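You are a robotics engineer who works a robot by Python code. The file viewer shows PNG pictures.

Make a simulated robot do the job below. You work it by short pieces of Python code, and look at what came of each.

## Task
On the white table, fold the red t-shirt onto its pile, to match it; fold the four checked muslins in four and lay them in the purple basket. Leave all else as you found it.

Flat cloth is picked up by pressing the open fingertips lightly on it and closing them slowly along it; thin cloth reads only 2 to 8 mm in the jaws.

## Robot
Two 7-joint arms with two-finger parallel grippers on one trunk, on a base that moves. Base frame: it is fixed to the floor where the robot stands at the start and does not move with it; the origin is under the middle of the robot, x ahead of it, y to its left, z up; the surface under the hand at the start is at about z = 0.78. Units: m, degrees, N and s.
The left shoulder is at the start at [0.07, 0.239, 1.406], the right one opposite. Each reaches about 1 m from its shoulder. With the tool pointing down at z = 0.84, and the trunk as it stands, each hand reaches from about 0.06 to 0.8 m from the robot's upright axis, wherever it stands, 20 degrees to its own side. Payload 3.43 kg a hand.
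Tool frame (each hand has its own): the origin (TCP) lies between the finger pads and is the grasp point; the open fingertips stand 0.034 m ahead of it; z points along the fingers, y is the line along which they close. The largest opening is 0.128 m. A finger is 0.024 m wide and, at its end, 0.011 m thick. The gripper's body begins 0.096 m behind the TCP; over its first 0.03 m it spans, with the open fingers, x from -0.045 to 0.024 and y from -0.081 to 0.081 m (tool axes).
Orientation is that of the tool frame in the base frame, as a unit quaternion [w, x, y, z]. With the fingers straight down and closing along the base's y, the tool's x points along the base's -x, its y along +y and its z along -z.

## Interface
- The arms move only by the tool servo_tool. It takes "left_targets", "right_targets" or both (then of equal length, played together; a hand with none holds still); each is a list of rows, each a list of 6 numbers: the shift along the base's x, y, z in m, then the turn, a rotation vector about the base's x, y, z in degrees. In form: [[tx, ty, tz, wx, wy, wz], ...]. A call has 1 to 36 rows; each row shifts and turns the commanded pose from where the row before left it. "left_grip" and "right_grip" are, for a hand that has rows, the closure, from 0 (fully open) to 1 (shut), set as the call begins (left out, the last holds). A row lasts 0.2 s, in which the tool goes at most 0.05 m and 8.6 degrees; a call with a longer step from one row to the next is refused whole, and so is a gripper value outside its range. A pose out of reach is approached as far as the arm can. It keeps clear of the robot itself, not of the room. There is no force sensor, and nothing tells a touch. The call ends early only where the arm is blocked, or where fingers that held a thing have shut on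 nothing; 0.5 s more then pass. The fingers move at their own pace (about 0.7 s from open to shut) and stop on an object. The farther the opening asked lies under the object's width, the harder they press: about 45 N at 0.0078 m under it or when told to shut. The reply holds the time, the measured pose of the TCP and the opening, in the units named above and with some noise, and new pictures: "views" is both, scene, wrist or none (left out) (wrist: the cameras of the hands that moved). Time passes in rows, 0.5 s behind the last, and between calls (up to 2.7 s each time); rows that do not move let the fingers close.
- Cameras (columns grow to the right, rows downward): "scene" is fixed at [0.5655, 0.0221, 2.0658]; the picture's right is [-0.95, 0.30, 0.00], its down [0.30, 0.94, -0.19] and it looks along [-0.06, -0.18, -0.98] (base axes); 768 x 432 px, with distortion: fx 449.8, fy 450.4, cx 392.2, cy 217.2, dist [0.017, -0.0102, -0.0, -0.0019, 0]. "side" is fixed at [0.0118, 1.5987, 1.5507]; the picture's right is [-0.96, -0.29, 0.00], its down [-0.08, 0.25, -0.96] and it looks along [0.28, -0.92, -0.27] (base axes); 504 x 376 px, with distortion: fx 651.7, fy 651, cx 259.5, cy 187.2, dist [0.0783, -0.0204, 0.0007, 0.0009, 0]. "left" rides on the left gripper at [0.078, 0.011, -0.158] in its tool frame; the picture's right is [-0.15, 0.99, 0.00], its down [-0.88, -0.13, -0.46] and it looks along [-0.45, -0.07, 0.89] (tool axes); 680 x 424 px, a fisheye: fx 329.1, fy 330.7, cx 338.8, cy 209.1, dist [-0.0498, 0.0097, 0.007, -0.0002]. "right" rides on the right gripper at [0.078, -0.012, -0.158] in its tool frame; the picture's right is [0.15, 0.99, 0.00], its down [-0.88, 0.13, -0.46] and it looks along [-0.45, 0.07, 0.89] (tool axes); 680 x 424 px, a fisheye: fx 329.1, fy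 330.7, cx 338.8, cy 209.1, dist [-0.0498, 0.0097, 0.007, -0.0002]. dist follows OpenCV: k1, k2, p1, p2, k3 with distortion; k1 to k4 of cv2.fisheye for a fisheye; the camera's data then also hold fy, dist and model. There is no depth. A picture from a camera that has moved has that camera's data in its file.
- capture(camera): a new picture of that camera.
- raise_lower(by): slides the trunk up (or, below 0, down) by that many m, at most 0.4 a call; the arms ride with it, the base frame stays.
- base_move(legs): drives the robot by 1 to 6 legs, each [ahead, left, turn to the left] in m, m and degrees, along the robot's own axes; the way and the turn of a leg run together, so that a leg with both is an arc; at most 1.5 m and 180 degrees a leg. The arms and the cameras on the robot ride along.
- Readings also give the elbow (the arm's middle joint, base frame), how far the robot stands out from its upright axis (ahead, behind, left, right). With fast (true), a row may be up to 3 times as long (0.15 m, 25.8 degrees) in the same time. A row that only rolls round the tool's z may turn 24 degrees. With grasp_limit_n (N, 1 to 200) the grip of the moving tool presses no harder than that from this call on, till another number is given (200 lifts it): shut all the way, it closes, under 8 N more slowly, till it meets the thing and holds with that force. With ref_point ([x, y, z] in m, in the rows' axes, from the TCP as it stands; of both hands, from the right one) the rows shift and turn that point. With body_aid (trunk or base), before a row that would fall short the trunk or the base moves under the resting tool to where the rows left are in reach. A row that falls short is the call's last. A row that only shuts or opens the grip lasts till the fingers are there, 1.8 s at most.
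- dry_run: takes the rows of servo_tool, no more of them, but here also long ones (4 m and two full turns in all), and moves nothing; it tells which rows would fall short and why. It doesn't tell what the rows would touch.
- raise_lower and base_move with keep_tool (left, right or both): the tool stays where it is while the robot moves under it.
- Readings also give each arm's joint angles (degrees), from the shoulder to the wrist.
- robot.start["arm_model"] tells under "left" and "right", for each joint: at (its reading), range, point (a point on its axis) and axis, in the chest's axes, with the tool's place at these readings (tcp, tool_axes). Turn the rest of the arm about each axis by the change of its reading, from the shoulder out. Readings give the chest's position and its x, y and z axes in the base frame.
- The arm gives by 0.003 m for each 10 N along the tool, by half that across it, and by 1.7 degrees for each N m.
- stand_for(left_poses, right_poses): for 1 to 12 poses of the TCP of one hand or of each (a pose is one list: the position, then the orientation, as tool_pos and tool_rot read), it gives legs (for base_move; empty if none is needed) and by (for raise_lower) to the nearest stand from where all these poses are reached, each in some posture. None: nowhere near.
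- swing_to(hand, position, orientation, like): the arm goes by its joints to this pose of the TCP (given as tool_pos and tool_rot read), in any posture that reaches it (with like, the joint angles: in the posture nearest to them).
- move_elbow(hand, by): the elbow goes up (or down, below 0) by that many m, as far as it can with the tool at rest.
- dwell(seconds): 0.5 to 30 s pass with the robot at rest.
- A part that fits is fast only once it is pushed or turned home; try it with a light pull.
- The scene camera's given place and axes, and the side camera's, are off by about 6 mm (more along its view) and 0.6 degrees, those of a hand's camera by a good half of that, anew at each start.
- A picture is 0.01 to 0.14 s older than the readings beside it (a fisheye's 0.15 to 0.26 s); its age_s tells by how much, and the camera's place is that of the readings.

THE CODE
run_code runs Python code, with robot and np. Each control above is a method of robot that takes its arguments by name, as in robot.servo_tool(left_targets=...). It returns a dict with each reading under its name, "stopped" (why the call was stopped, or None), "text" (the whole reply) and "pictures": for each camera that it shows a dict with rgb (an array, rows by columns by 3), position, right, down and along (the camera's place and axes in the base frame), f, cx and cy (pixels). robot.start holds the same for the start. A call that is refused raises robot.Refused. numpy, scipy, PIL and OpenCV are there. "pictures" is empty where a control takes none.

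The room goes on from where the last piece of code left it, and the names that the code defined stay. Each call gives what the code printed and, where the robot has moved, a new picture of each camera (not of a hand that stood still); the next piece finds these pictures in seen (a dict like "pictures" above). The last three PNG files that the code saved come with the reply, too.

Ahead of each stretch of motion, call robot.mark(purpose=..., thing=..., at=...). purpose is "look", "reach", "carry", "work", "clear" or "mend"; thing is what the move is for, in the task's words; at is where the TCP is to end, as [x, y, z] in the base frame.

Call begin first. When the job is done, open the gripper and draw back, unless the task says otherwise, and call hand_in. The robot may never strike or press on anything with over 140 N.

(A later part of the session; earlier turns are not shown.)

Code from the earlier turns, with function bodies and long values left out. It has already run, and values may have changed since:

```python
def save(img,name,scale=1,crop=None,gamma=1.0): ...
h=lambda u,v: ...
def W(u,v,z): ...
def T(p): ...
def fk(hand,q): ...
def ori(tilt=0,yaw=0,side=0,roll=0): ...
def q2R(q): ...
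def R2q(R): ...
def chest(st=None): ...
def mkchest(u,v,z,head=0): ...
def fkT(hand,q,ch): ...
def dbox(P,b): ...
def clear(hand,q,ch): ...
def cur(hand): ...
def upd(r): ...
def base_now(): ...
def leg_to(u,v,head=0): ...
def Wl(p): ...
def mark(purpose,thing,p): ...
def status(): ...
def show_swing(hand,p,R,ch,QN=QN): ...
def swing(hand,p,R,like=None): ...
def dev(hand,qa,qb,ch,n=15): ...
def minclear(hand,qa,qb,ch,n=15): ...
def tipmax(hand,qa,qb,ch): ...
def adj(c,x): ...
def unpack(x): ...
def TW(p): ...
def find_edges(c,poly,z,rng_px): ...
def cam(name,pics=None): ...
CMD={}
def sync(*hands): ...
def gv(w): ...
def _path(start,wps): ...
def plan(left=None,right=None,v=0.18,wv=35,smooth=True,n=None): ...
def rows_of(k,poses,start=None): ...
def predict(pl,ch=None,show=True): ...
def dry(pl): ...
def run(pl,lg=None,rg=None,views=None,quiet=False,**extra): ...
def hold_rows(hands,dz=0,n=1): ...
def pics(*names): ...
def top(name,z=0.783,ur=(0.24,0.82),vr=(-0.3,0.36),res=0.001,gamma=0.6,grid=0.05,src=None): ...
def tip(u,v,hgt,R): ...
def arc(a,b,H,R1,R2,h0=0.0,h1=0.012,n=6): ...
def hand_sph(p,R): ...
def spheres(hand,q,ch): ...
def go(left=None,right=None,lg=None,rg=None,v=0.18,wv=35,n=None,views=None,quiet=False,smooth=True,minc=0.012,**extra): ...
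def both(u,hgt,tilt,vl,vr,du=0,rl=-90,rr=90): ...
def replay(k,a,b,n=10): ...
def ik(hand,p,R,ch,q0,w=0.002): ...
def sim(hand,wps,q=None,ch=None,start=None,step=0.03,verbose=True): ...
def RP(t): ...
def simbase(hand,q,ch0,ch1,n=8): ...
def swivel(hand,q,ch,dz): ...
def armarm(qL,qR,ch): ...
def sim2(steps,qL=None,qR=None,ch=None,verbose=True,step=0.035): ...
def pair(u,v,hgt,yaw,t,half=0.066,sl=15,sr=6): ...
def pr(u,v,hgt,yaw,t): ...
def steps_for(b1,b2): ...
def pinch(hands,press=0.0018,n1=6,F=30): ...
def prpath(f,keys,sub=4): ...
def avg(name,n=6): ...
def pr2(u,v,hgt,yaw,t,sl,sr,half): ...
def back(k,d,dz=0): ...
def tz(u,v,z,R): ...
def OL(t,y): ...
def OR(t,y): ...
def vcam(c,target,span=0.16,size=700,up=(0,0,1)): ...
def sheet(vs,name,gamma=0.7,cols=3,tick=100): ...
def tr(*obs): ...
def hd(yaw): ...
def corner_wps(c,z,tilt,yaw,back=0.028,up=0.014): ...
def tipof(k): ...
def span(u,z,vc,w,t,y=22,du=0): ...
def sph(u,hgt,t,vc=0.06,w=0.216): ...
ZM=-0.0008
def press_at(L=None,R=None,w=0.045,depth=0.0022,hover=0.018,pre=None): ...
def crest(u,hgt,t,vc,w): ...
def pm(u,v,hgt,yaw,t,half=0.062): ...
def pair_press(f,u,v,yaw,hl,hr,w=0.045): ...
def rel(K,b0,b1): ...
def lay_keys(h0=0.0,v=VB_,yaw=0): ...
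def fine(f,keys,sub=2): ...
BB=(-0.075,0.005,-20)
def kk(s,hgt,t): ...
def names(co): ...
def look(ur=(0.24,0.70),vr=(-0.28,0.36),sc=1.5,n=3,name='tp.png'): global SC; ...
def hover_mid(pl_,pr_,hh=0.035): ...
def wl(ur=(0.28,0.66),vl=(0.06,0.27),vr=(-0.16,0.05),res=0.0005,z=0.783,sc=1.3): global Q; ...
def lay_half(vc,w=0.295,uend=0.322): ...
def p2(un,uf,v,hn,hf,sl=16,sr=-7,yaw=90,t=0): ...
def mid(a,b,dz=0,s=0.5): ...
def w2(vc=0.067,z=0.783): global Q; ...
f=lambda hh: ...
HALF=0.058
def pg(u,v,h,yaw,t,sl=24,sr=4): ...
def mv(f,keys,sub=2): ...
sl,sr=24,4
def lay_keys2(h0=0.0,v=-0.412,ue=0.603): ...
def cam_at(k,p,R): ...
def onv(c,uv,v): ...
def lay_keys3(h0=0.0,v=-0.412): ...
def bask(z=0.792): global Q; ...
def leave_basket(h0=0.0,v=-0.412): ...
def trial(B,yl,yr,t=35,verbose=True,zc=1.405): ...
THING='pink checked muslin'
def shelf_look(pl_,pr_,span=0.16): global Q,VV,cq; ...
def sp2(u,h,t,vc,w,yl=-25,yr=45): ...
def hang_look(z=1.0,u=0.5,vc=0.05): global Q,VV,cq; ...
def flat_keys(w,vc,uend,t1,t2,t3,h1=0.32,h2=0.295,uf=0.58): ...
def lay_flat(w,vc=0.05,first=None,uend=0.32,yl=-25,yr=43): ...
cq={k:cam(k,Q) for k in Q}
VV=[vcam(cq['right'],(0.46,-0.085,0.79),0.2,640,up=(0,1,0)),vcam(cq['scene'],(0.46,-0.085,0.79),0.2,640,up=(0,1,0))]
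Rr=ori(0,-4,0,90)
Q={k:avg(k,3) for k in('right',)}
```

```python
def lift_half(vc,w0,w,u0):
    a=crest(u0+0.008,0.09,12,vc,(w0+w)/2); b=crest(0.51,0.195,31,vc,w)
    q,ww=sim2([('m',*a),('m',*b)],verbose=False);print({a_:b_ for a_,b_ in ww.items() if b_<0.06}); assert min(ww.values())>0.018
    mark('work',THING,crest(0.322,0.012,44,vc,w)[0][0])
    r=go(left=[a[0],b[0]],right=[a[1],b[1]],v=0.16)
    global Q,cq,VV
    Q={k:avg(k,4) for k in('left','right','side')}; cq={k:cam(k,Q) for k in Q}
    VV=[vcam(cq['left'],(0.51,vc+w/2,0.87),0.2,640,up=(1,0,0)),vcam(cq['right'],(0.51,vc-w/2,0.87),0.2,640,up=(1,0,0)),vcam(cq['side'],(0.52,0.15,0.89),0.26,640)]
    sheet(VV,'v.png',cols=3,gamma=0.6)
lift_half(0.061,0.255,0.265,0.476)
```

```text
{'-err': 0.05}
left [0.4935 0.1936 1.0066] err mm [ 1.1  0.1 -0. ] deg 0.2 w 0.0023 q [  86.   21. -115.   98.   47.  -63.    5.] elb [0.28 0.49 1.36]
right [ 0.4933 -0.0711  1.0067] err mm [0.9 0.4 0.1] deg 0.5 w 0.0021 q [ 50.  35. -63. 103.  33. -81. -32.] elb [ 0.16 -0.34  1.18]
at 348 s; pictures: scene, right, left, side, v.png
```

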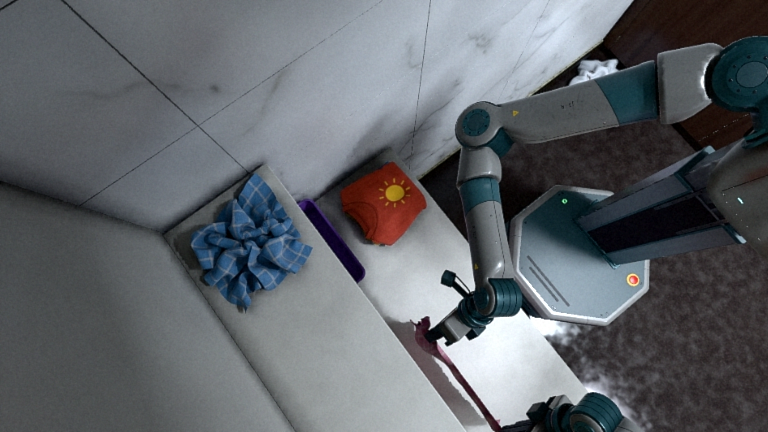

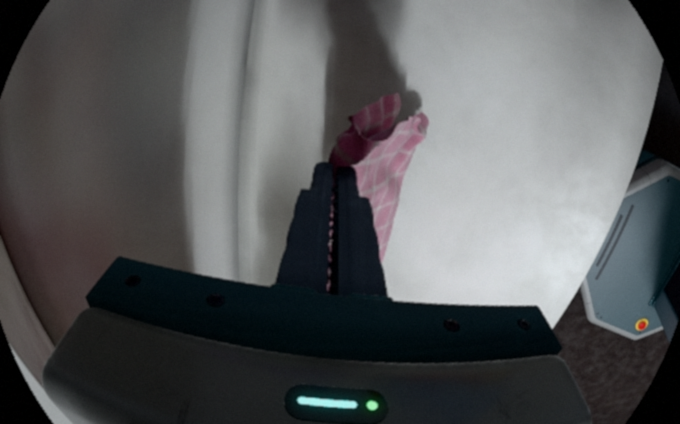

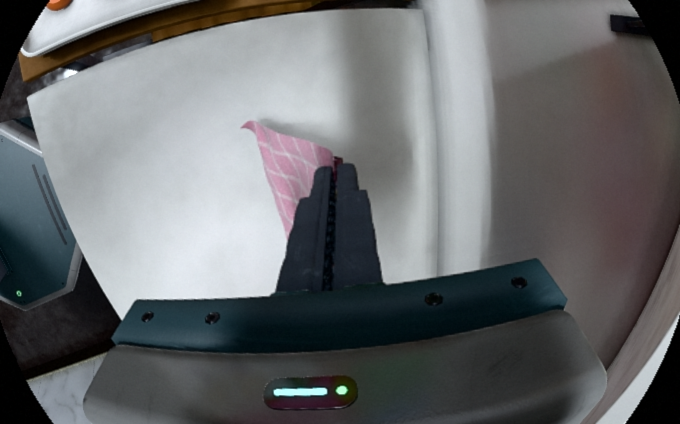

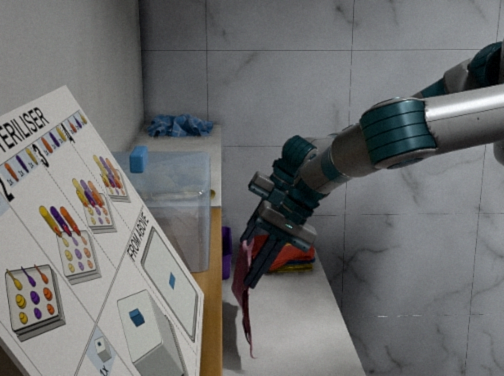

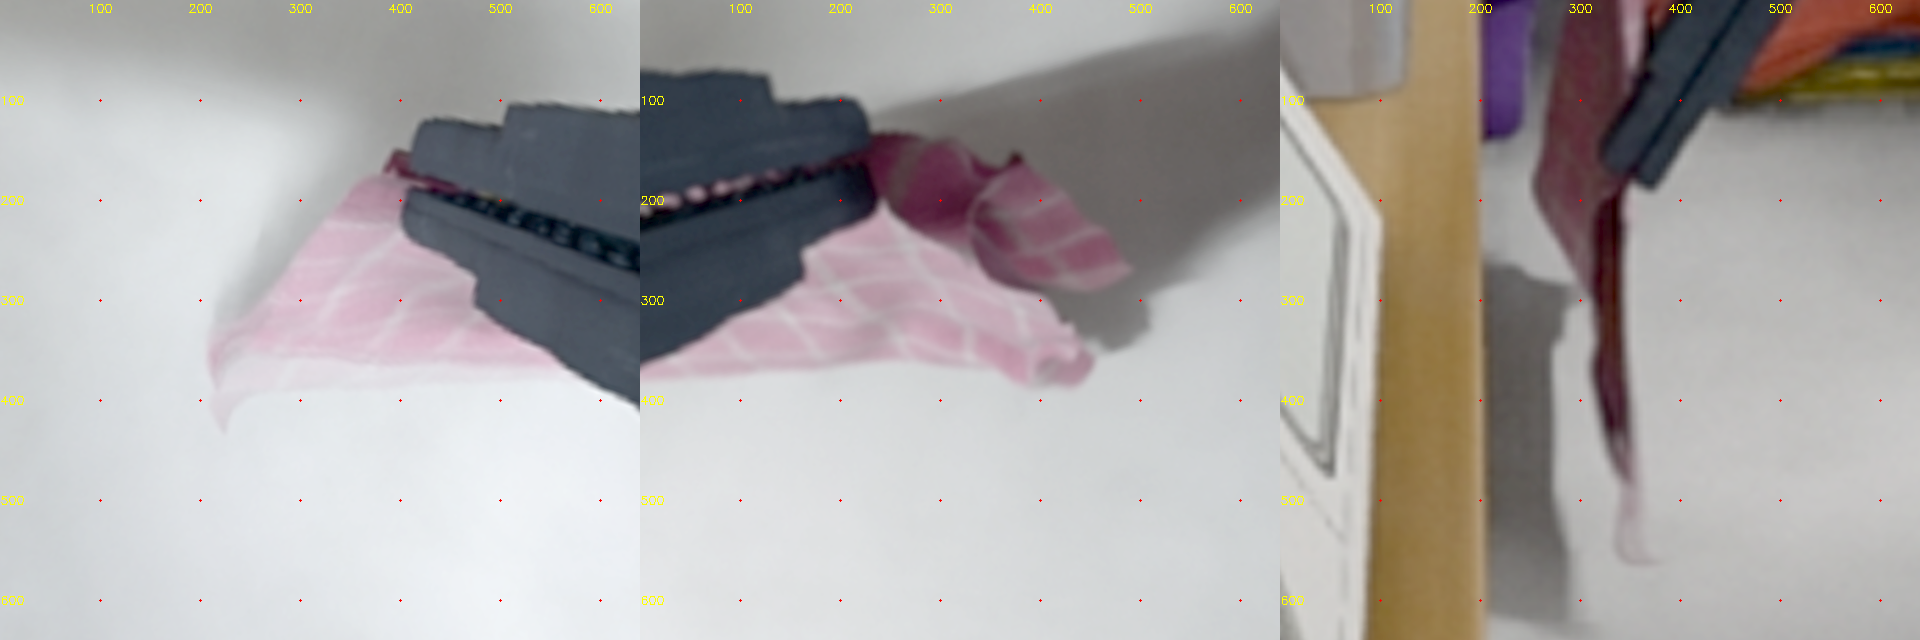

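```python
def lay_half(vc,w=0.295,uend=0.322,dv=0.0):
    ks=[(0.53,0.178,41,vc),(0.487,0.138,43,vc+0.25*dv),(0.42,0.078,44,vc+0.6*dv),(0.365,0.028,45,vc+0.9*dv),(uend,0.011,45,vc+dv)]
    P_=[crest(*k,w) for k in ks]
    q,ww=sim2([('m',*p) for p in P_],verbose=False);print({a_:b for a_,b in ww.items() if b<0.06})
    assert min(ww.values())>0.015
    return go(left=[p[0] for p in P_],right=[p[1] for p in P_],v=0.14)
r=lay_half(0.061,0.267,dv=0.012)
look(ur=(0.26,0.58),vr=(-0.16,0.28),sc=3,n=6)
```

```text
{'-err': 0.05}
left [0.2984 0.2056 0.8181] err mm [ 0.4 -0.9  0.6] deg 0.2 w 0.0023 q [  57.   20. -126.  106.   -1.  -83.   34.] elb [0.21 0.48 1.17]
right [ 0.2988 -0.0603  0.8178] err mm [0.8 0.2 0.3] deg 0.2 w 0.0021 q [ 18.  38. -72. 110. -16. -68.  -8.] elb [-0.01 -0.36  1.07]
at 352 s; pictures: scene, right, left, side, tp.png
```

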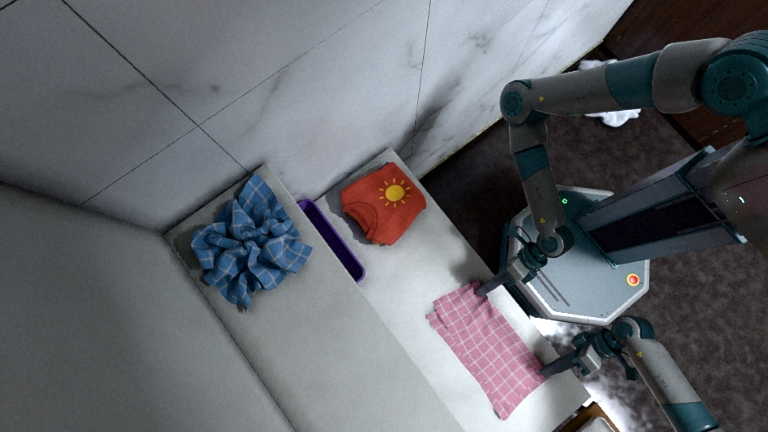

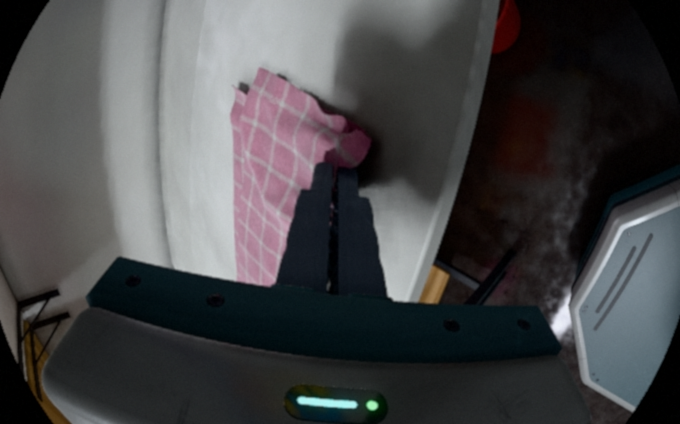

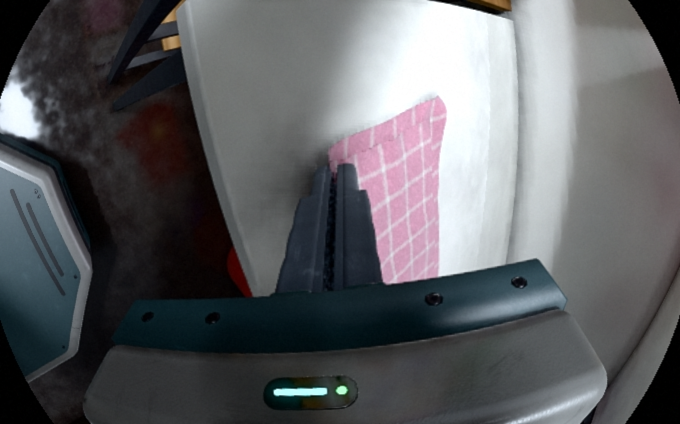

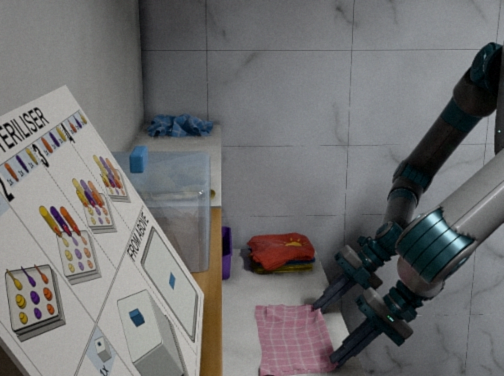

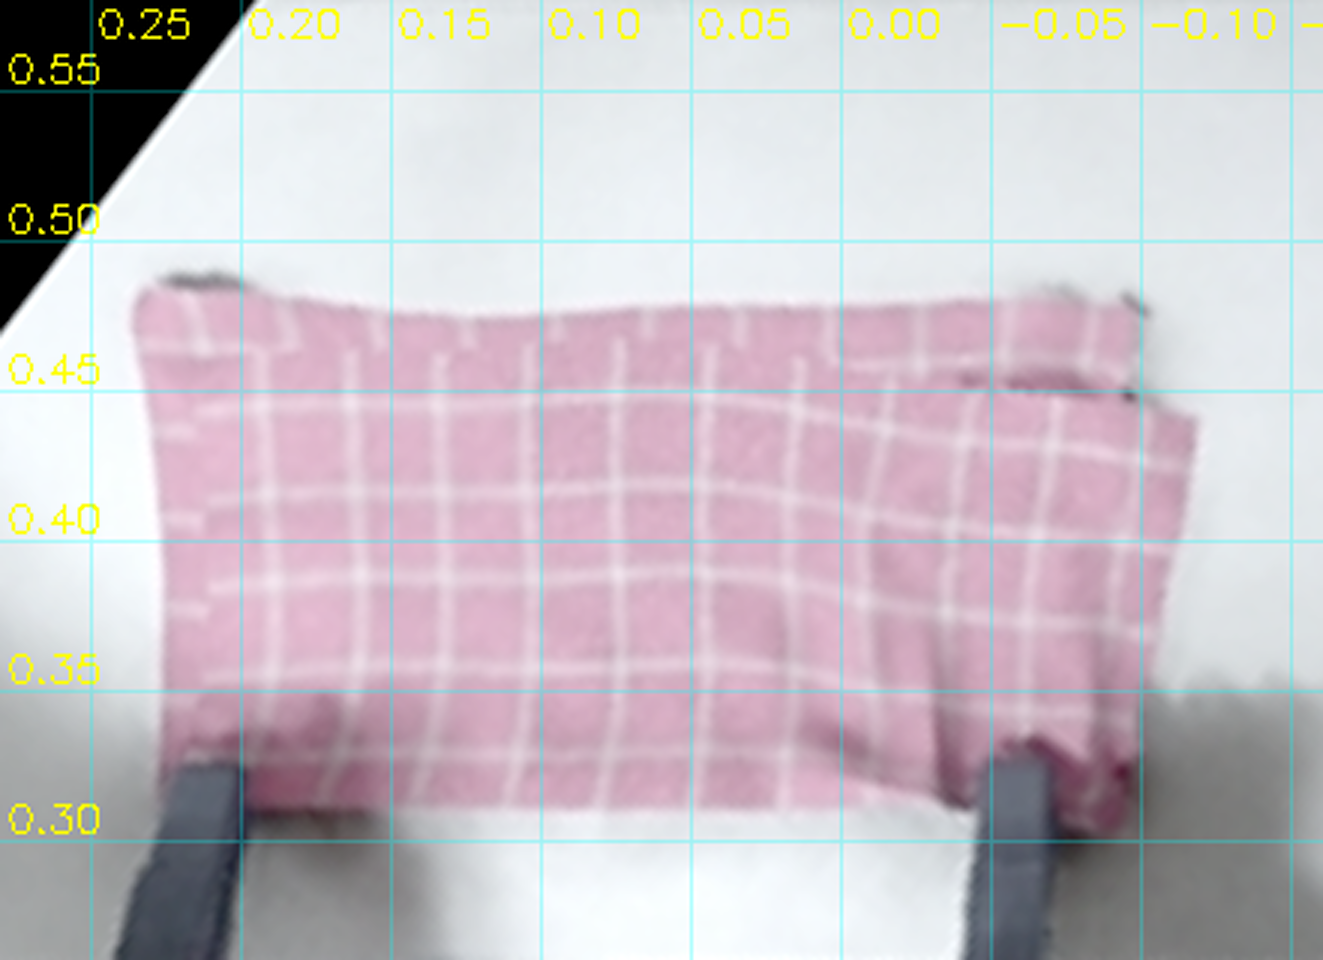

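```python
def to_pair(un,uf,vn,vf):
    e=[p2(un,uf,vn,0.028,0,sl=20,sr=-7)[0],p2(un,uf,vf,0,0.03,sl=20,sr=-7)[1]]
    bl,br=back('left',0.02,0.012),back('right',0.02,0.012)
    pl_,pr_=bl[0],br[0]
    WL=[(np.array([0.30,pl_[1]-0.02,0.88]),mid(bl,e[0],0,0.4)[1]),(np.array([0.31,vn+0.045,0.87]),mid(bl,e[0],0,0.85)[1]),e[0]]
    WR=[(np.array([0.37,pr_[1]+0.03,0.88]),mid(br,e[1],0,0.45)[1]),(np.array([uf-0.005,vf-0.035,0.87]),mid(br,e[1],0,0.9)[1]),e[1]]
    q,w=sim2([('m',bl,br)]+[('m',x,y) for x,y in zip(WL,WR)],verbose=False); print({a_:b for a_,b in w.items() if b<0.06}); assert min(w.values())>0.015
    mark('reach',THING,e[0][0])
    run(hold_rows(['left','right'],0,1),lg=0.02,rg=0.02,quiet=True)
    go(left=[bl],right=[br],v=0.08,quiet=True)
    return go(left=WL,right=WR,lg=0.045,rg=0.045,v=0.15,wv=42)
r=to_pair(0.332,0.462,0.054,0.060)
w2(0.057)
```

```text
{'rshelf': 0.056, 'arms': 0.002, '-err': 0.05}
Traceback (most recent call last):
  File "code145", line 12, in <module>
    r=to_pair(0.332,0.462,0.054,0.060)
  File "code145", line 7, in to_pair
    q,w=sim2([('m',bl,br)]+[('m',x,y) for x,y in zip(WL,WR)],verbose=False); print({a_:b for a_,b in w.items() if b<0.06}); assert min(w.values())>0.015
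                                                                                                                                   ^^^^^^^^^^^^^^^^^^^^^
AssertionError
at 352 s; pictures: none, as the robot has not moved
```

```python
def pair_wps(un,uf,vn,vf,sl,sr=-7):
    e=[p2(un,uf,vn,0.028,0,sl=sl,sr=sr)[0],p2(un,uf,vf,0,0.03,sl=sl,sr=sr)[1]]
    bl,br=back('left',0.02,0.012),back('right',0.02,0.012)
    pl_,pr_=bl[0],br[0]
    WL=[bl,(np.array([0.30,pl_[1]-0.02,0.88]),mid(bl,e[0],0,0.4)[1]),(np.array([0.305,vn+0.045,0.87]),mid(bl,e[0],0,0.85)[1]),e[0]]
    WR=[br,(np.array([0.37,pr_[1]+0.02,0.88]),mid(br,e[1],0,0.45)[1]),(np.array([uf-0.005,vf-0.035,0.87]),mid(br,e[1],0,0.9)[1]),e[1]]
    return WL,WR
for s_ in(12,16,20,26):
    WL,WR=pair_wps(0.332,0.462,0.054,0.060,s_)
    q,w=sim2([('m',x,y) for x,y in zip(WL,WR)]+[('m',p2(0.332,0.462,0.054,0,0,sl=s_)[0],p2(0.332,0.462,0.06,0,0,sl=s_)[1])],verbose=(s_==20)); print(s_,{a_:b for a_,b in w.items() if b<0.06})
```

```text
12 {'rshelf': 0.056, 'arms': -0.013, '-err': 0.05}
16 {'rshelf': 0.056, 'arms': -0.005, '-err': 0.05}
m L [0.28 0.21 0.84] [  58   21 -126  112   -1  -87   33] [0.21 0.49 1.18] R [ 0.28 -0.06  0.84] [ 18  39 -72 116 -15 -72  -9] [-0.01 -0.37  1.08] {}
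m L [0.3  0.19 0.88] [  54   22 -107  113   13  -91   51] [0.2  0.49 1.16] R [ 0.37 -0.04  0.88] [ 27  22 -52 103  11 -97   3] [ 0.07 -0.26  1.05] {}
m L [0.3  0.1  0.87] [ 45  13 -88 102  22 -92  74] [0.17 0.42 1.11] R [0.46 0.02 0.87] [  40    2  -34   64   21 -101   21] [ 0.17 -0.12  1.09] {}
m L [0.32 0.05 0.84] [ 42   7 -83  91  23 -87  81] [0.16 0.38 1.09] R [0.47 0.06 0.85] [ 44  -4 -31  48  21 -95  26] [ 0.19 -0.07  1.12] {'arms': 0.003, '_p': (12, 20)}
m L [0.32 0.05 0.81] [ 40   7 -84  87  21 -83  81] [0.15 0.38 1.08] R [0.47 0.06 0.82] [ 44  -5 -31  41  21 -89  24] [ 0.19 -0.07  1.12] {'arms': 0.003, '_p': (12, 20)}
20 {'rshelf': 0.056, 'arms': 0.003, '-err': 0.05}
26 {'rshelf': 0.056, 'arms': 0.018, '-err': 0.05}
at 352 s; pictures: none, as the robot has not moved
```

```python
def to_pair(un,uf,vn,vf,s_=27):
    WL,WR=pair_wps(un,uf,vn,vf,s_)
    q,w=sim2([('m',x,y) for x,y in zip(WL,WR)],verbose=False); print({a_:b for a_,b in w.items() if b<0.06}); assert min(w.values())>0.015
    mark('reach',THING,WL[-1][0])
    run(hold_rows(['left','right'],0,1),lg=0.02,rg=0.02,quiet=True)
    go(left=WL[:1],right=WR[:1],v=0.08,quiet=True)
    return go(left=WL[1:],right=WR[1:],lg=0.045,rg=0.045,v=0.15,wv=42)
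r=to_pair(0.332,0.462,0.054,0.060)
w2(0.057); print(armarm(cur('left')[2],cur('right')[2],chest()))
```

```text
{'rshelf': 0.056, 'arms': 0.019, '-err': 0.05}
left [0.3169 0.054  0.8415] err mm [0.3 0.  0.7] deg 0.3 w 0.0452 q [ 40.   8. -85.  94.  13. -87.  84.] elb [0.15 0.39 1.08]
right [0.4662 0.0604 0.8463] err mm [0.  0.4 0.1] deg 0.3 w 0.045 q [ 43.  -4. -31.  51.  21. -96.  26.] elb [ 0.18 -0.08  1.11]
(0.018, (12, 19), 0.071)
at 357 s; pictures: scene, right, left, side, w.png
```

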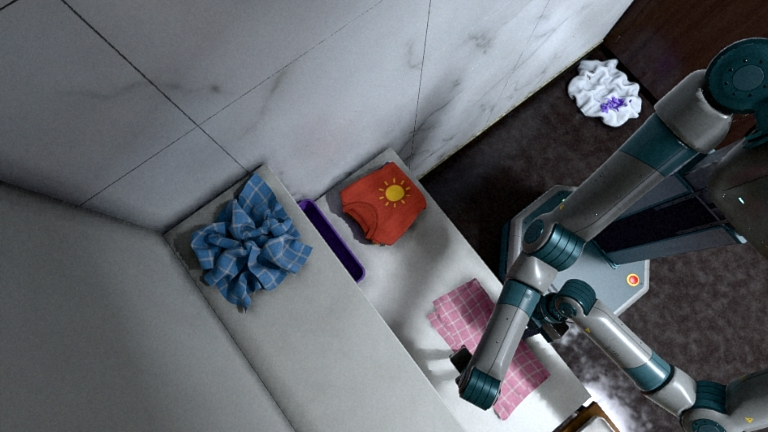

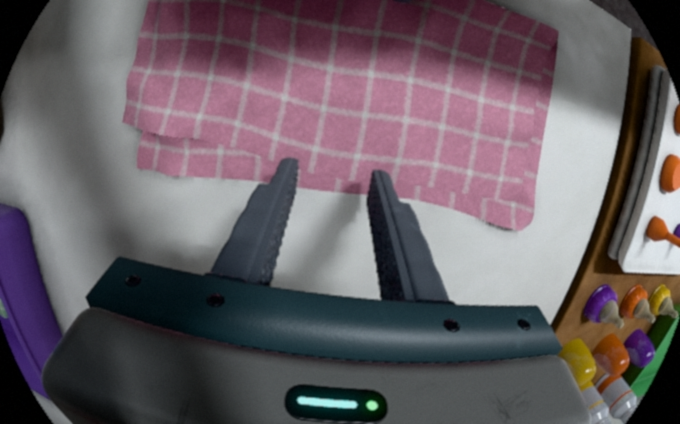

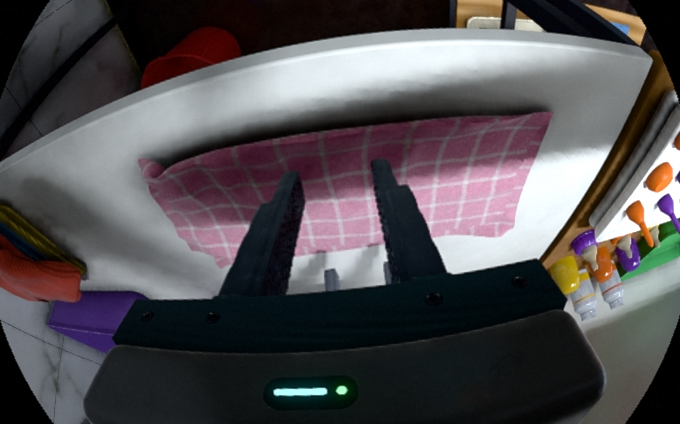

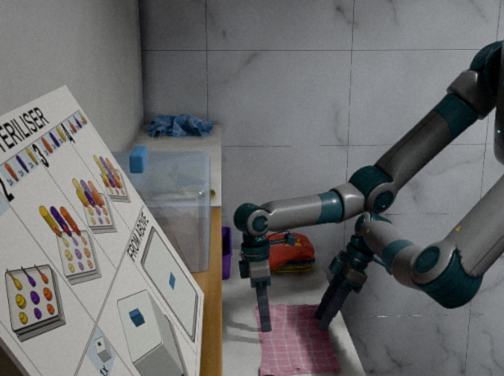

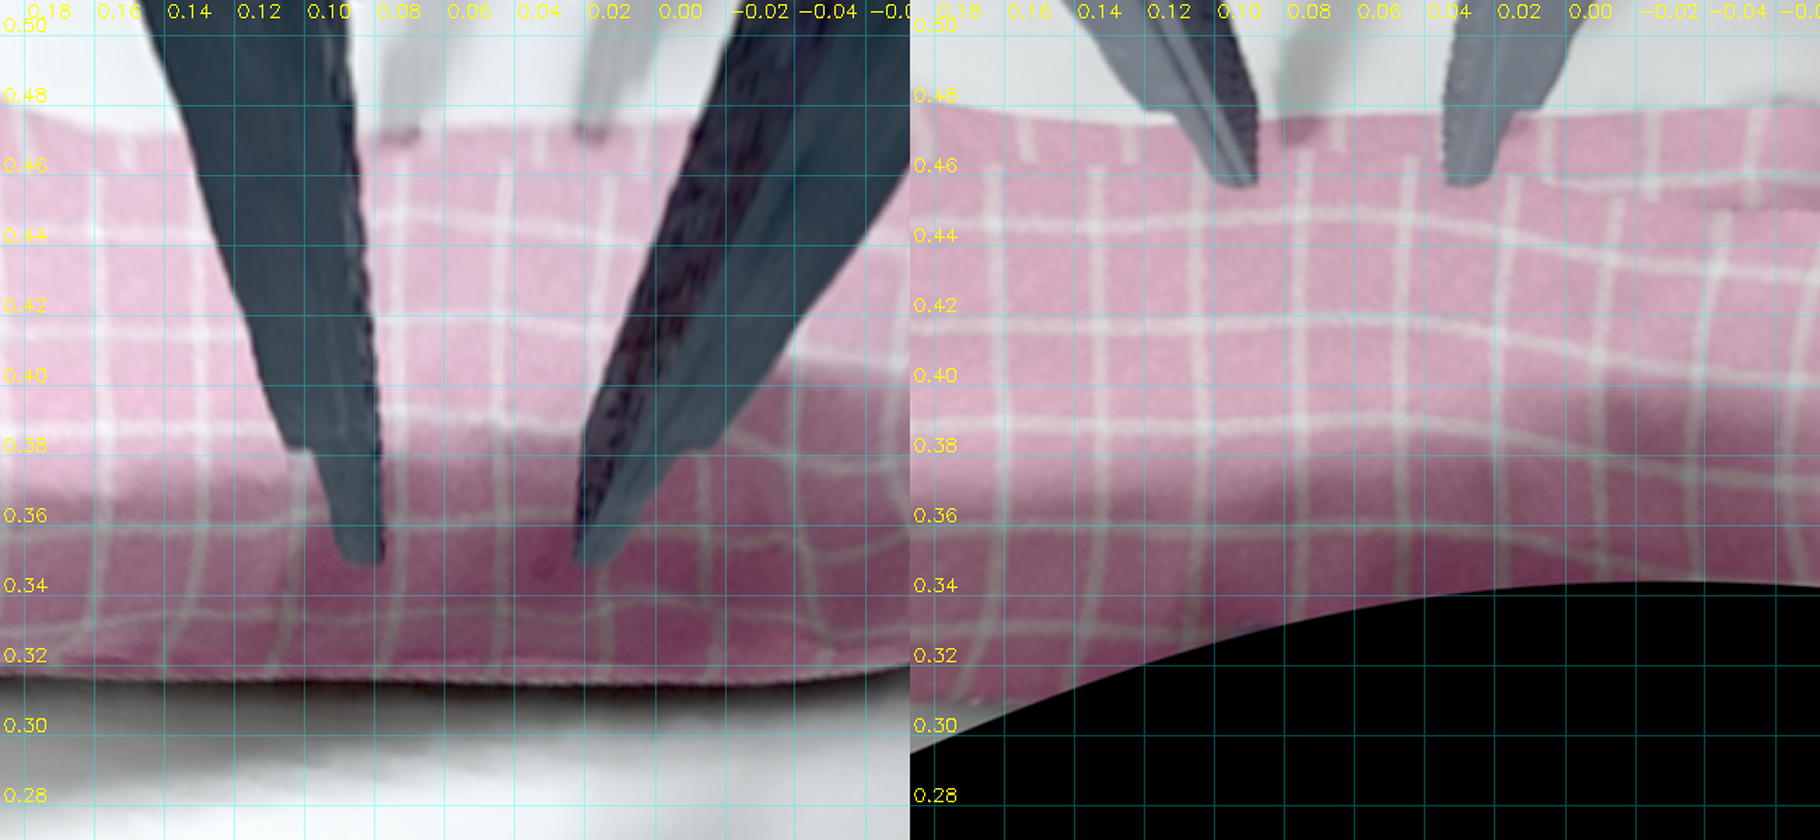

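```python
def pinch_pair(un,uf,vn,vf,s_=27):
    global PK,HALF
    n=lambda hh:p2(un,uf,vn,hh,0,sl=s_)[0]; f=lambda hh:p2(un,uf,vf,0,hh,sl=s_)[1]
    hn=0.011*np.sin(np.radians(s_))-0.002
    q,w=sim2([('m',n(hn),f(-0.0018))],verbose=False); print({a_:b for a_,b in w.items() if b<0.06}); assert min(w.values())>0.012
    go(left=[n(0.016),n(hn)],right=[f(0.012),f(-0.0018)],v=[0.06,0.04])
    pinch(['left','right'],F=200)
    HALF=np.hypot(uf-un,vf-vn)/2; PK=((un+uf)/2,(vn+vf)/2,0.002,90+np.degrees(np.arctan2(vf-vn,uf-un)),0,s_,-7)
pinch_pair(0.329,0.462,0.053,0.060)
w2(0.057)
```

```text
{'arms': 0.02, '-err': 0.05}
left [0.3139 0.0531 0.8182] err mm [0.3 0.1 2.4] deg 0.2 w 0.0452 q [ 38.   8. -86.  91.  12. -84.  84.] elb [0.14 0.38 1.07]
right [0.467  0.0605 0.8165] err mm [0.8 0.5 2.1] deg 0.3 w 0.045 q [ 43.  -5. -31.  44.  20. -90.  24.] elb [ 0.18 -0.07  1.12]
mid [0.0097, 0.0029]
left [0.3135 0.0536 0.8177] err mm [-0.   0.6  0.3] deg 0.2 w 0.0078 q [ 38.   8. -86.  91.  11. -84.  84.] elb [0.14 0.38 1.07]
right [0.4672 0.061  0.8164] err mm [1.  1.  0.7] deg 0.2 w 0.0023 q [ 43.  -5. -31.  44.  20. -91.  24.] elb [ 0.18 -0.07  1.12]
at 363 s; pictures: scene, right, left, side, w.png
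```

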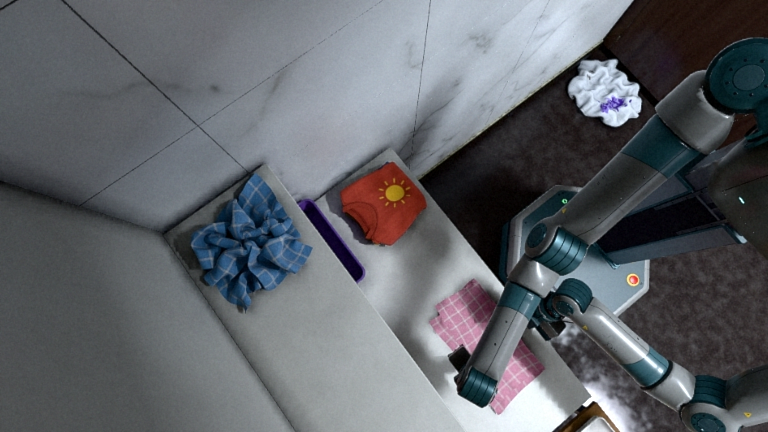

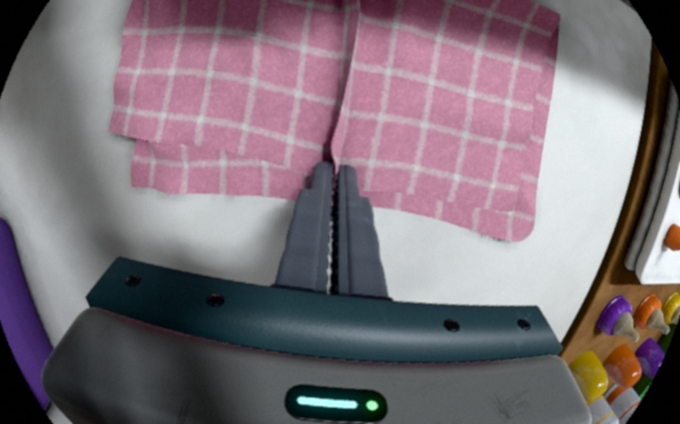

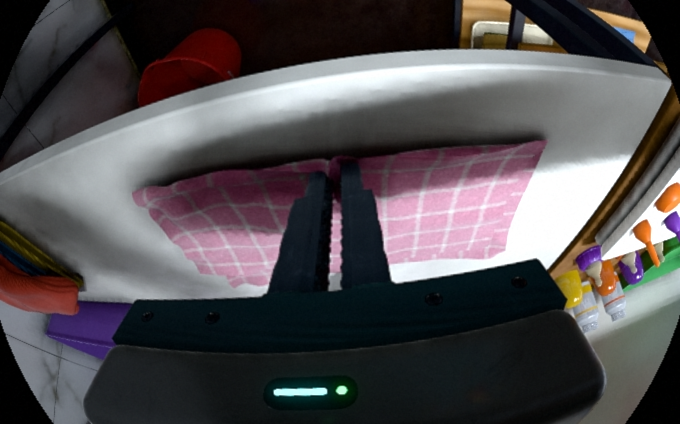

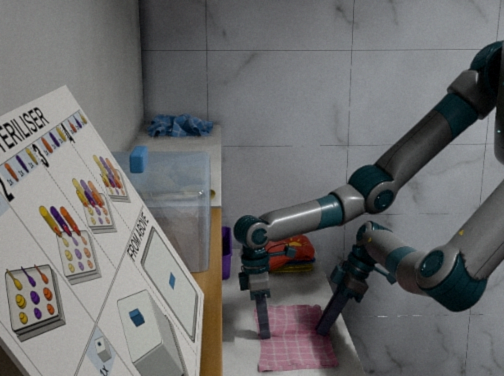

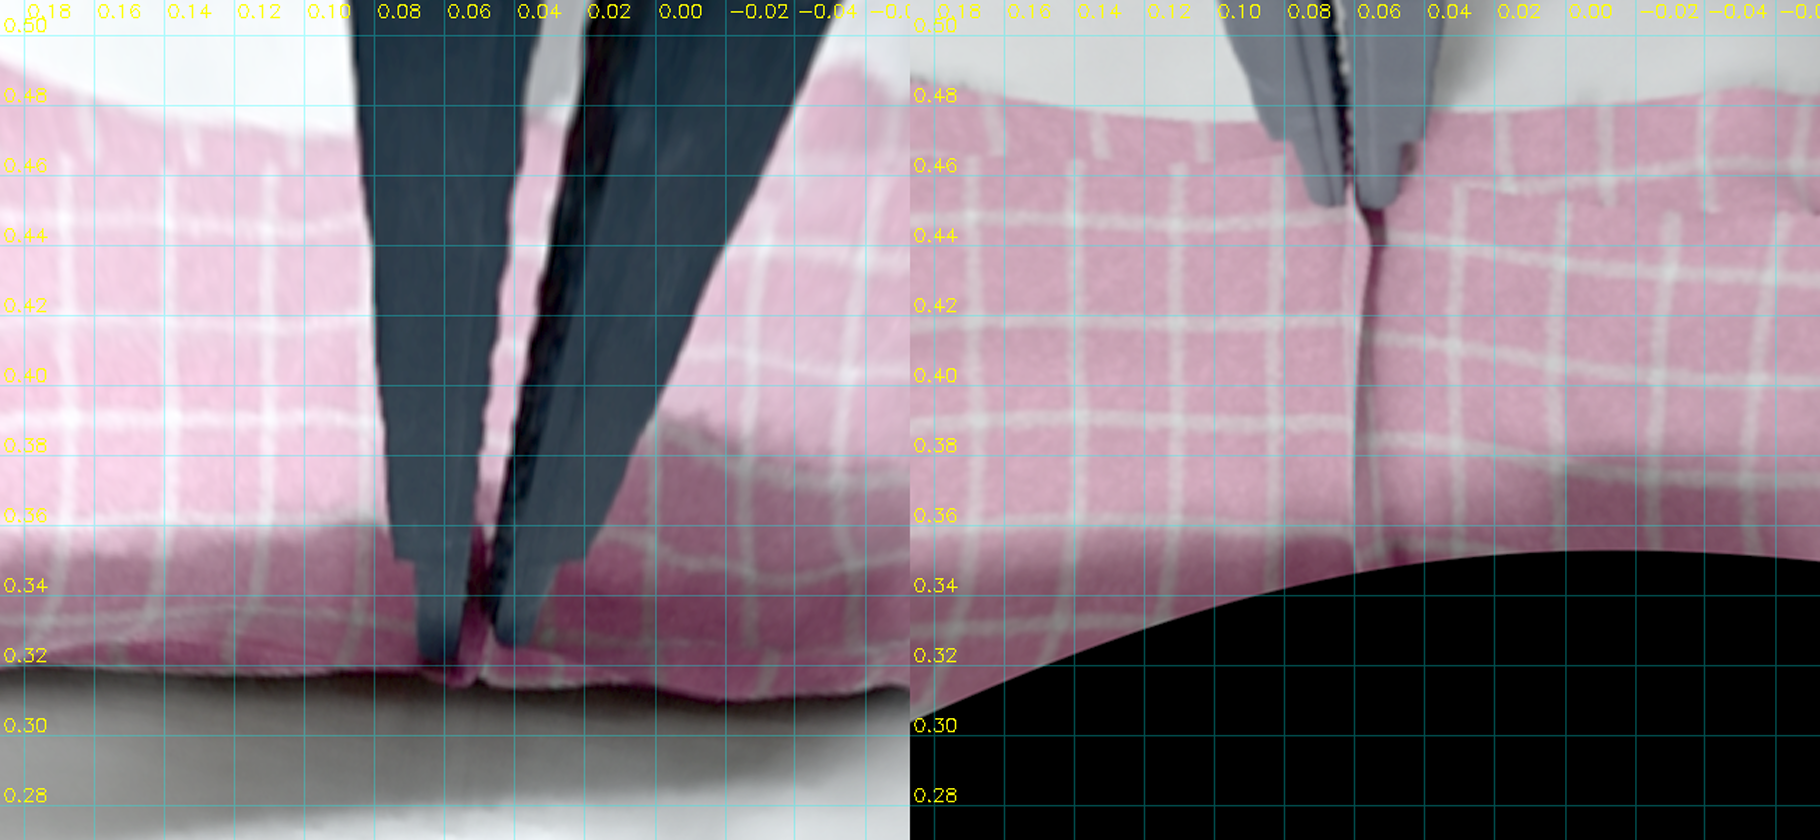

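```python
def lift_quarter(vb=-0.414,hE=0.25):
    global ENT2
    ENT2=(0.50,vb,hE,0,55)
    pre=tuple(rel(ENT2,base_now(),BB))
    up=[PK,(PK[0]+0.004,PK[1],0.10,90,4,27,-5),(0.405,0.05,0.195,76,16,27,-2),(0.425,-0.03,0.238,45,40,sl,sr),pre+(sl,sr)]
    q,w=sim2(mv(pg,up,2),verbose=False); print({a_:b for a_,b in w.items() if b<0.06}); assert min(w.values())>0.012
    mark('carry',THING,pg(0.612,vb,0.03,0,29)[0][0])
    return go(**prpath(pg,up,2),v=0.14,wv=36)
r=lift_quarter()
```

```text
{'rshelf': 0.02, 'arms': 0.009, 'body': 0.037, '-err': 0.05}
Traceback (most recent call last):
  File "code149", line 9, in <module>
    r=lift_quarter()
  File "code149", line 6, in lift_quarter
    q,w=sim2(mv(pg,up,2),verbose=False); print({a_:b for a_,b in w.items() if b<0.06}); assert min(w.values())>0.012
                                                                                               ^^^^^^^^^^^^^^^^^^^^^
AssertionError
at 363 s; pictures: none, as the robot has not moved
```

```python
ENT2=(0.50,-0.414,0.25,0,55); pre=tuple(rel(ENT2,base_now(),BB))
up=[PK,(PK[0]+0.004,PK[1],0.10,90,4,27,-5),(0.405,0.05,0.195,76,16,27,-2),(0.425,-0.03,0.238,45,40,sl,sr),pre+(sl,sr)]
q,w=sim2(mv(pg,up,2))
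print()
up=[PK,(PK[0],PK[1],0.09,90,3,29,-2),(0.395,0.04,0.19,78,14,29,2),(0.42,-0.035,0.238,47,38,27,4),pre+(sl,sr)]
q,w=sim2(mv(pg,up,2)); print({a_:b for a_,b in w.items() if b<0.06})
```

```text
m L [0.32 0.05 0.86] [ 40   7 -84  95  14 -92  84] [0.15 0.38 1.08] R [0.47 0.06 0.87] [ 43  -2 -30  55  22 -98  24] [ 0.18 -0.09  1.11] {'arms': 0.009, '_p': (12, 19)}
m L [0.32 0.05 0.91] [  44    6  -83  100   17 -100   82] [0.17 0.38 1.1 ] R [0.47 0.05 0.92] [  42   -1  -27   64   24 -105   27] [ 0.18 -0.1   1.11] {'rshelf': 0.02, 'arms': 0.009, '_p': (12, 19)}
m L [0.32 0.06 0.96] [  49    6  -83  105   21 -106   76] [0.2  0.37 1.13] R [0.47 0.04 0.96] [  41    2  -23   74   28 -109   34] [ 0.18 -0.12  1.1 ] {'rshelf': 0.022, 'arms': 0.016, '_p': (0, 20)}
m L [0.32 0.06 1.01] [  59    5  -89  108   30 -109   76] [0.24 0.37 1.18] R [0.47 0.02 1.01] [  41    7  -24   84   38 -109   45] [ 0.18 -0.16  1.1 ] {'rshelf': 0.038, 'arms': 0.031, '_p': (0, 20)}
m L [0.34 0.04 1.03] [  65    1  -96  105   31 -109   64] [0.26 0.33 1.22] R [ 0.46 -0.04  1.03] [  32   11  -11   97   38 -104   53] [ 0.12 -0.2   1.07] {}
m L [0.35 0.01 1.04] [  71   -3 -103  104   28 -106   53] [0.27 0.31 1.26] R [ 0.45 -0.09  1.05] [ 22  12  -1 109  35 -95  61] [ 0.06 -0.21  1.03] {'arms': 0.039, '_p': (4, 10)}
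m L [0.39 0.   1.05] [  75   -2 -109  102   23  -97   44] [0.28 0.31 1.29] R [ 0.47 -0.12  1.05] [ 18   9   5 112  30 -87  65] [ 0.04 -0.19  1.02] {'arms': 0.039, '_p': (4, 10)}
m L [ 0.44 -0.01  1.05] [  78   -1 -115   99   15  -85   38] [0.29 0.32 1.31] R [ 0.48 -0.15  1.05] [ 15   5   8 113  22 -76  69] [ 0.02 -0.16  1.  ] {'arms': 0.039, '_p': (4, 10), 'body': 0.037}

m L [0.31 0.05 0.86] [ 40   7 -84  95  12 -92  85] [0.15 0.38 1.08] R [0.46 0.06 0.86] [ 41  -2 -30  57  21 -98  25] [ 0.18 -0.09  1.1 ] {'arms': 0.013, '_p': (12, 19)}
m L [0.31 0.05 0.9 ] [ 42   7 -84 101  14 -98  84] [0.16 0.38 1.09] R [0.46 0.05 0.91] [  40    0  -29   68   22 -104   28] [ 0.17 -0.1   1.1 ] {'arms': 0.016, '_p': (12, 19)}
m L [0.31 0.05 0.95] [  47    6  -84  105   18 -105   78] [0.19 0.37 1.12] R [0.46 0.04 0.96] [  38    2  -23   79   24 -109   33] [ 0.16 -0.12  1.09] {'arms': 0.01, '_p': (0, 20)}
m L [0.31 0.05 1.  ] [  57    4  -90  109   27 -109   80] [0.24 0.36 1.17] R [0.46 0.02 1.01] [  39    8  -25   89   35 -109   45] [ 0.16 -0.17  1.09] {'arms': 0.023, '_p': (0, 20)}
m L [0.33 0.03 1.02] [  64    0  -96  106   29 -109   67] [0.26 0.33 1.22] R [ 0.46 -0.04  1.03] [  31   12  -12   99   37 -105   53] [ 0.12 -0.2   1.06] {}
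m L [0.35 0.01 1.04] [  70   -3 -103  105   27 -106   55] [0.27 0.31 1.26] R [ 0.45 -0.09  1.05] [ 23  12  -1 109  36 -98  60] [ 0.07 -0.21  1.03] {}
m L [ 0.39 -0.    1.05] [  75   -2 -109  103   23  -96   45] [0.28 0.31 1.29] R [ 0.47 -0.12  1.05] [ 19   9   5 111  31 -88  64] [ 0.04 -0.19  1.02] {}
m L [ 0.44 -0.01  1.05] [  79   -1 -115   99   16  -85   38] [0.29 0.32 1.31] R [ 0.48 -0.15  1.05] [ 15   5   9 113  22 -76  69] [ 0.02 -0.16  1.  ] {'arms': 0.039, '_p': (4, 10), 'body': 0.036}
{'rshelf': 0.04, 'arms': 0.01, 'body': 0.036, '-err': 0.05}
at 363 s; pictures: none, as the robot has not moved
```

```python
for y1,y2 in((82,66),(78,62)):
    up=[PK,(PK[0],PK[1]-0.005,0.09,y1,6,28,-3),(0.40,0.025,0.19,y2,22,27,1),(0.43,-0.04,0.238,40,42,25,4),pre+(sl,sr)]
    q,w=sim2(mv(pg,up,3),verbose=False); print({a_:b for a_,b in w.items() if b<0.06},q['left'].round(),q['right'].round())
```

```text
{'rshelf': 0.04, 'arms': 0.019, 'body': 0.012, '-err': 0.05} [  76.    0. -111.   99.   13.  -86.   34.] [ 16.  -2.  14. 113.  20. -79.  61.]
{'rshelf': 0.043, 'arms': 0.022, 'body': 0.013, '-err': 0.05} [  74.    1. -110.   99.   12.  -86.   33.] [ 16.  -1.  14. 113.  20. -79.  62.]
at 363 s; pictures: none, as the robot has not moved
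```

```python
def lift_quarter(vb=-0.414,hE=0.25):
    global ENT2
    ENT2=(0.50,vb,hE,0,55)
    pre=tuple(rel(ENT2,base_now(),BB))
    up=[PK,(PK[0],PK[1]-0.005,0.09,84,5,28,-3),(0.40,0.025,0.19,71,17,27,0),(0.425,-0.04,0.238,44,39,25,3),pre+(sl,sr)]
    q,w=sim2(mv(pg,up,3),verbose=False); print({a_:b for a_,b in w.items() if b<0.06}); assert min(w.values())>0.012
    mark('carry',THING,pg(0.612,vb,0.03,0,29)[0][0])
    return go(**prpath(pg,up,2),v=0.14,wv=36)
r=lift_quarter()
```

```text
{'rshelf': 0.038, 'arms': 0.018, 'body': 0.033, '-err': 0.05}
clearance {('right', 'shelf'): 0.038}
left [ 0.4355 -0.0115  1.0503] err mm [ 0.   0.6 -0. ] deg 0.2 w 0.008 q [  74.    1. -110.  100.   12.  -87.   33.] elb [0.28 0.34 1.28]
right [ 0.483  -0.1492  1.0515] err mm [ 0.  -0.5 -0.5] deg 0.3 w 0.0023 q [ 14.   8.   6. 114.  23. -75.  72.] elb [ 0.01 -0.18  1.  ]
at 368 s; pictures: scene, right, left, side
```

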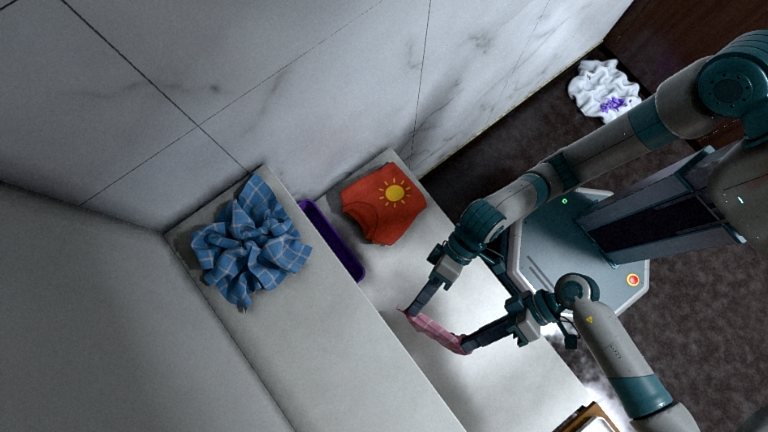

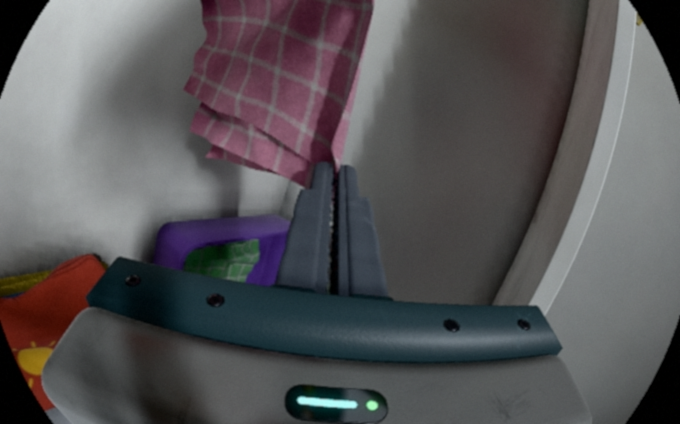

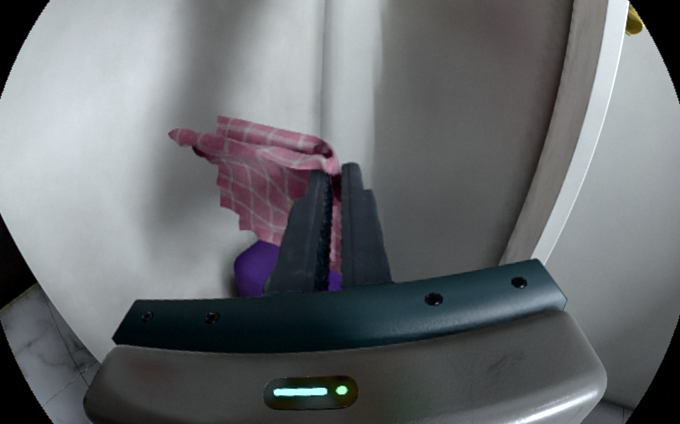

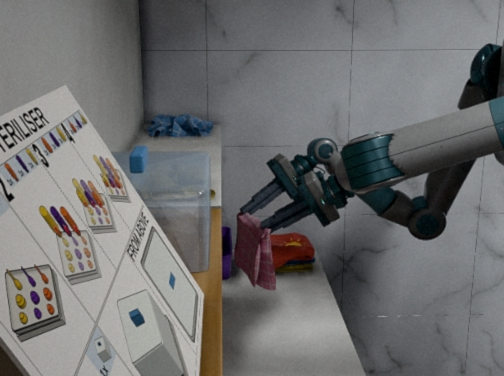

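```python
def bkeys(h0,v,hc):
    """h0: height of the stack where the fingers end; hc: height to pass over it"""
    return [k+(sl,sr) for k in [(0.62,v,0.236,0,67),(0.72,v,max(0.19,0.16+hc+0.01),0,71),(0.775,v,0.16+hc,0,74),(0.772,v,0.156+h0,0,70),(0.742,v,0.127+h0,0,60),(0.692,v,0.082+h0,0,46),(0.647,v,0.043+h0,0,37),(0.611,v,0.019+h0,0,31)]]
def to_basket(h0,hc):
    global BK
    BK=[ENT2+(sl,sr)]+bkeys(h0,ENT2[1],hc)
    q,w=sim2([('b',mkchest(BB[0],BB[1],chest()[0][2],BB[2]),False)]+mv(pg,BK,2),verbose=False); print({a_:b for a_,b in w.items() if b<0.06}); assert min(w.values())>0.018
    r=upd(robot.base_move(legs=[leg_to(*BB)])); sync(); print(r.get('stopped'),np.round(base_now(),3),tipof('left').round(3),tipof('right').round(3)); assert not r.get('stopped')
    q,w=sim2(mv(pg,BK,2),verbose=False); print({a_:b for a_,b in w.items() if b<0.06}); assert min(w.values())>0.018
    go(**prpath(pg,BK[:5],2),v=0.13,wv=32)
    Q={k:avg(k,3) for k in('left','right')}
    save(np.hstack([Q['left']['rgb'],Q['right']['rgb']]),'lr.png',scale=1.4,gamma=0.45)
to_basket(0.012,0.03)
```

```text
{'lshelf': 0.035, 'lbasket': 0.034, 'lpile': 0.032, 'rshelf': 0.036, 'rwall': 0.035, 'rbasket': 0.047, 'rpile': 0.037, 'arms': 0.039, 'body': 0.038, '-err': 0.049}
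None [ -0.076   0.008 -20.1  ] [ 0.499 -0.347  1.033] [ 0.499 -0.481  1.033]
{'lshelf': 0.033, 'lbasket': 0.034, 'lpile': 0.032, 'rshelf': 0.036, 'rwall': 0.035, 'rbasket': 0.047, 'rpile': 0.037, 'arms': 0.039, 'body': 0.038, '-err': 0.05}
clearance {('left', 'shelf'): 0.033, ('right', 'shelf'): 0.036, ('right', 'wall'): 0.035}
left [ 0.7427 -0.3336  0.9617] err mm [-0.1 -0.   0.6] deg 0.2 w 0.008 q [  66.   -4. -116.   42.   -8.  -43.   38.] elb [0.41 0.02 1.22]
right [ 0.7395 -0.4777  0.9628] err mm [-0.7  0.5  0.7] deg 0.1 w 0.0023 q [ 42.   2.  -7.  42.  47. -19.  45.] elb [ 0.2  -0.36  1.11]
at 378 s; pictures: scene, right, left, side, lr.png
```

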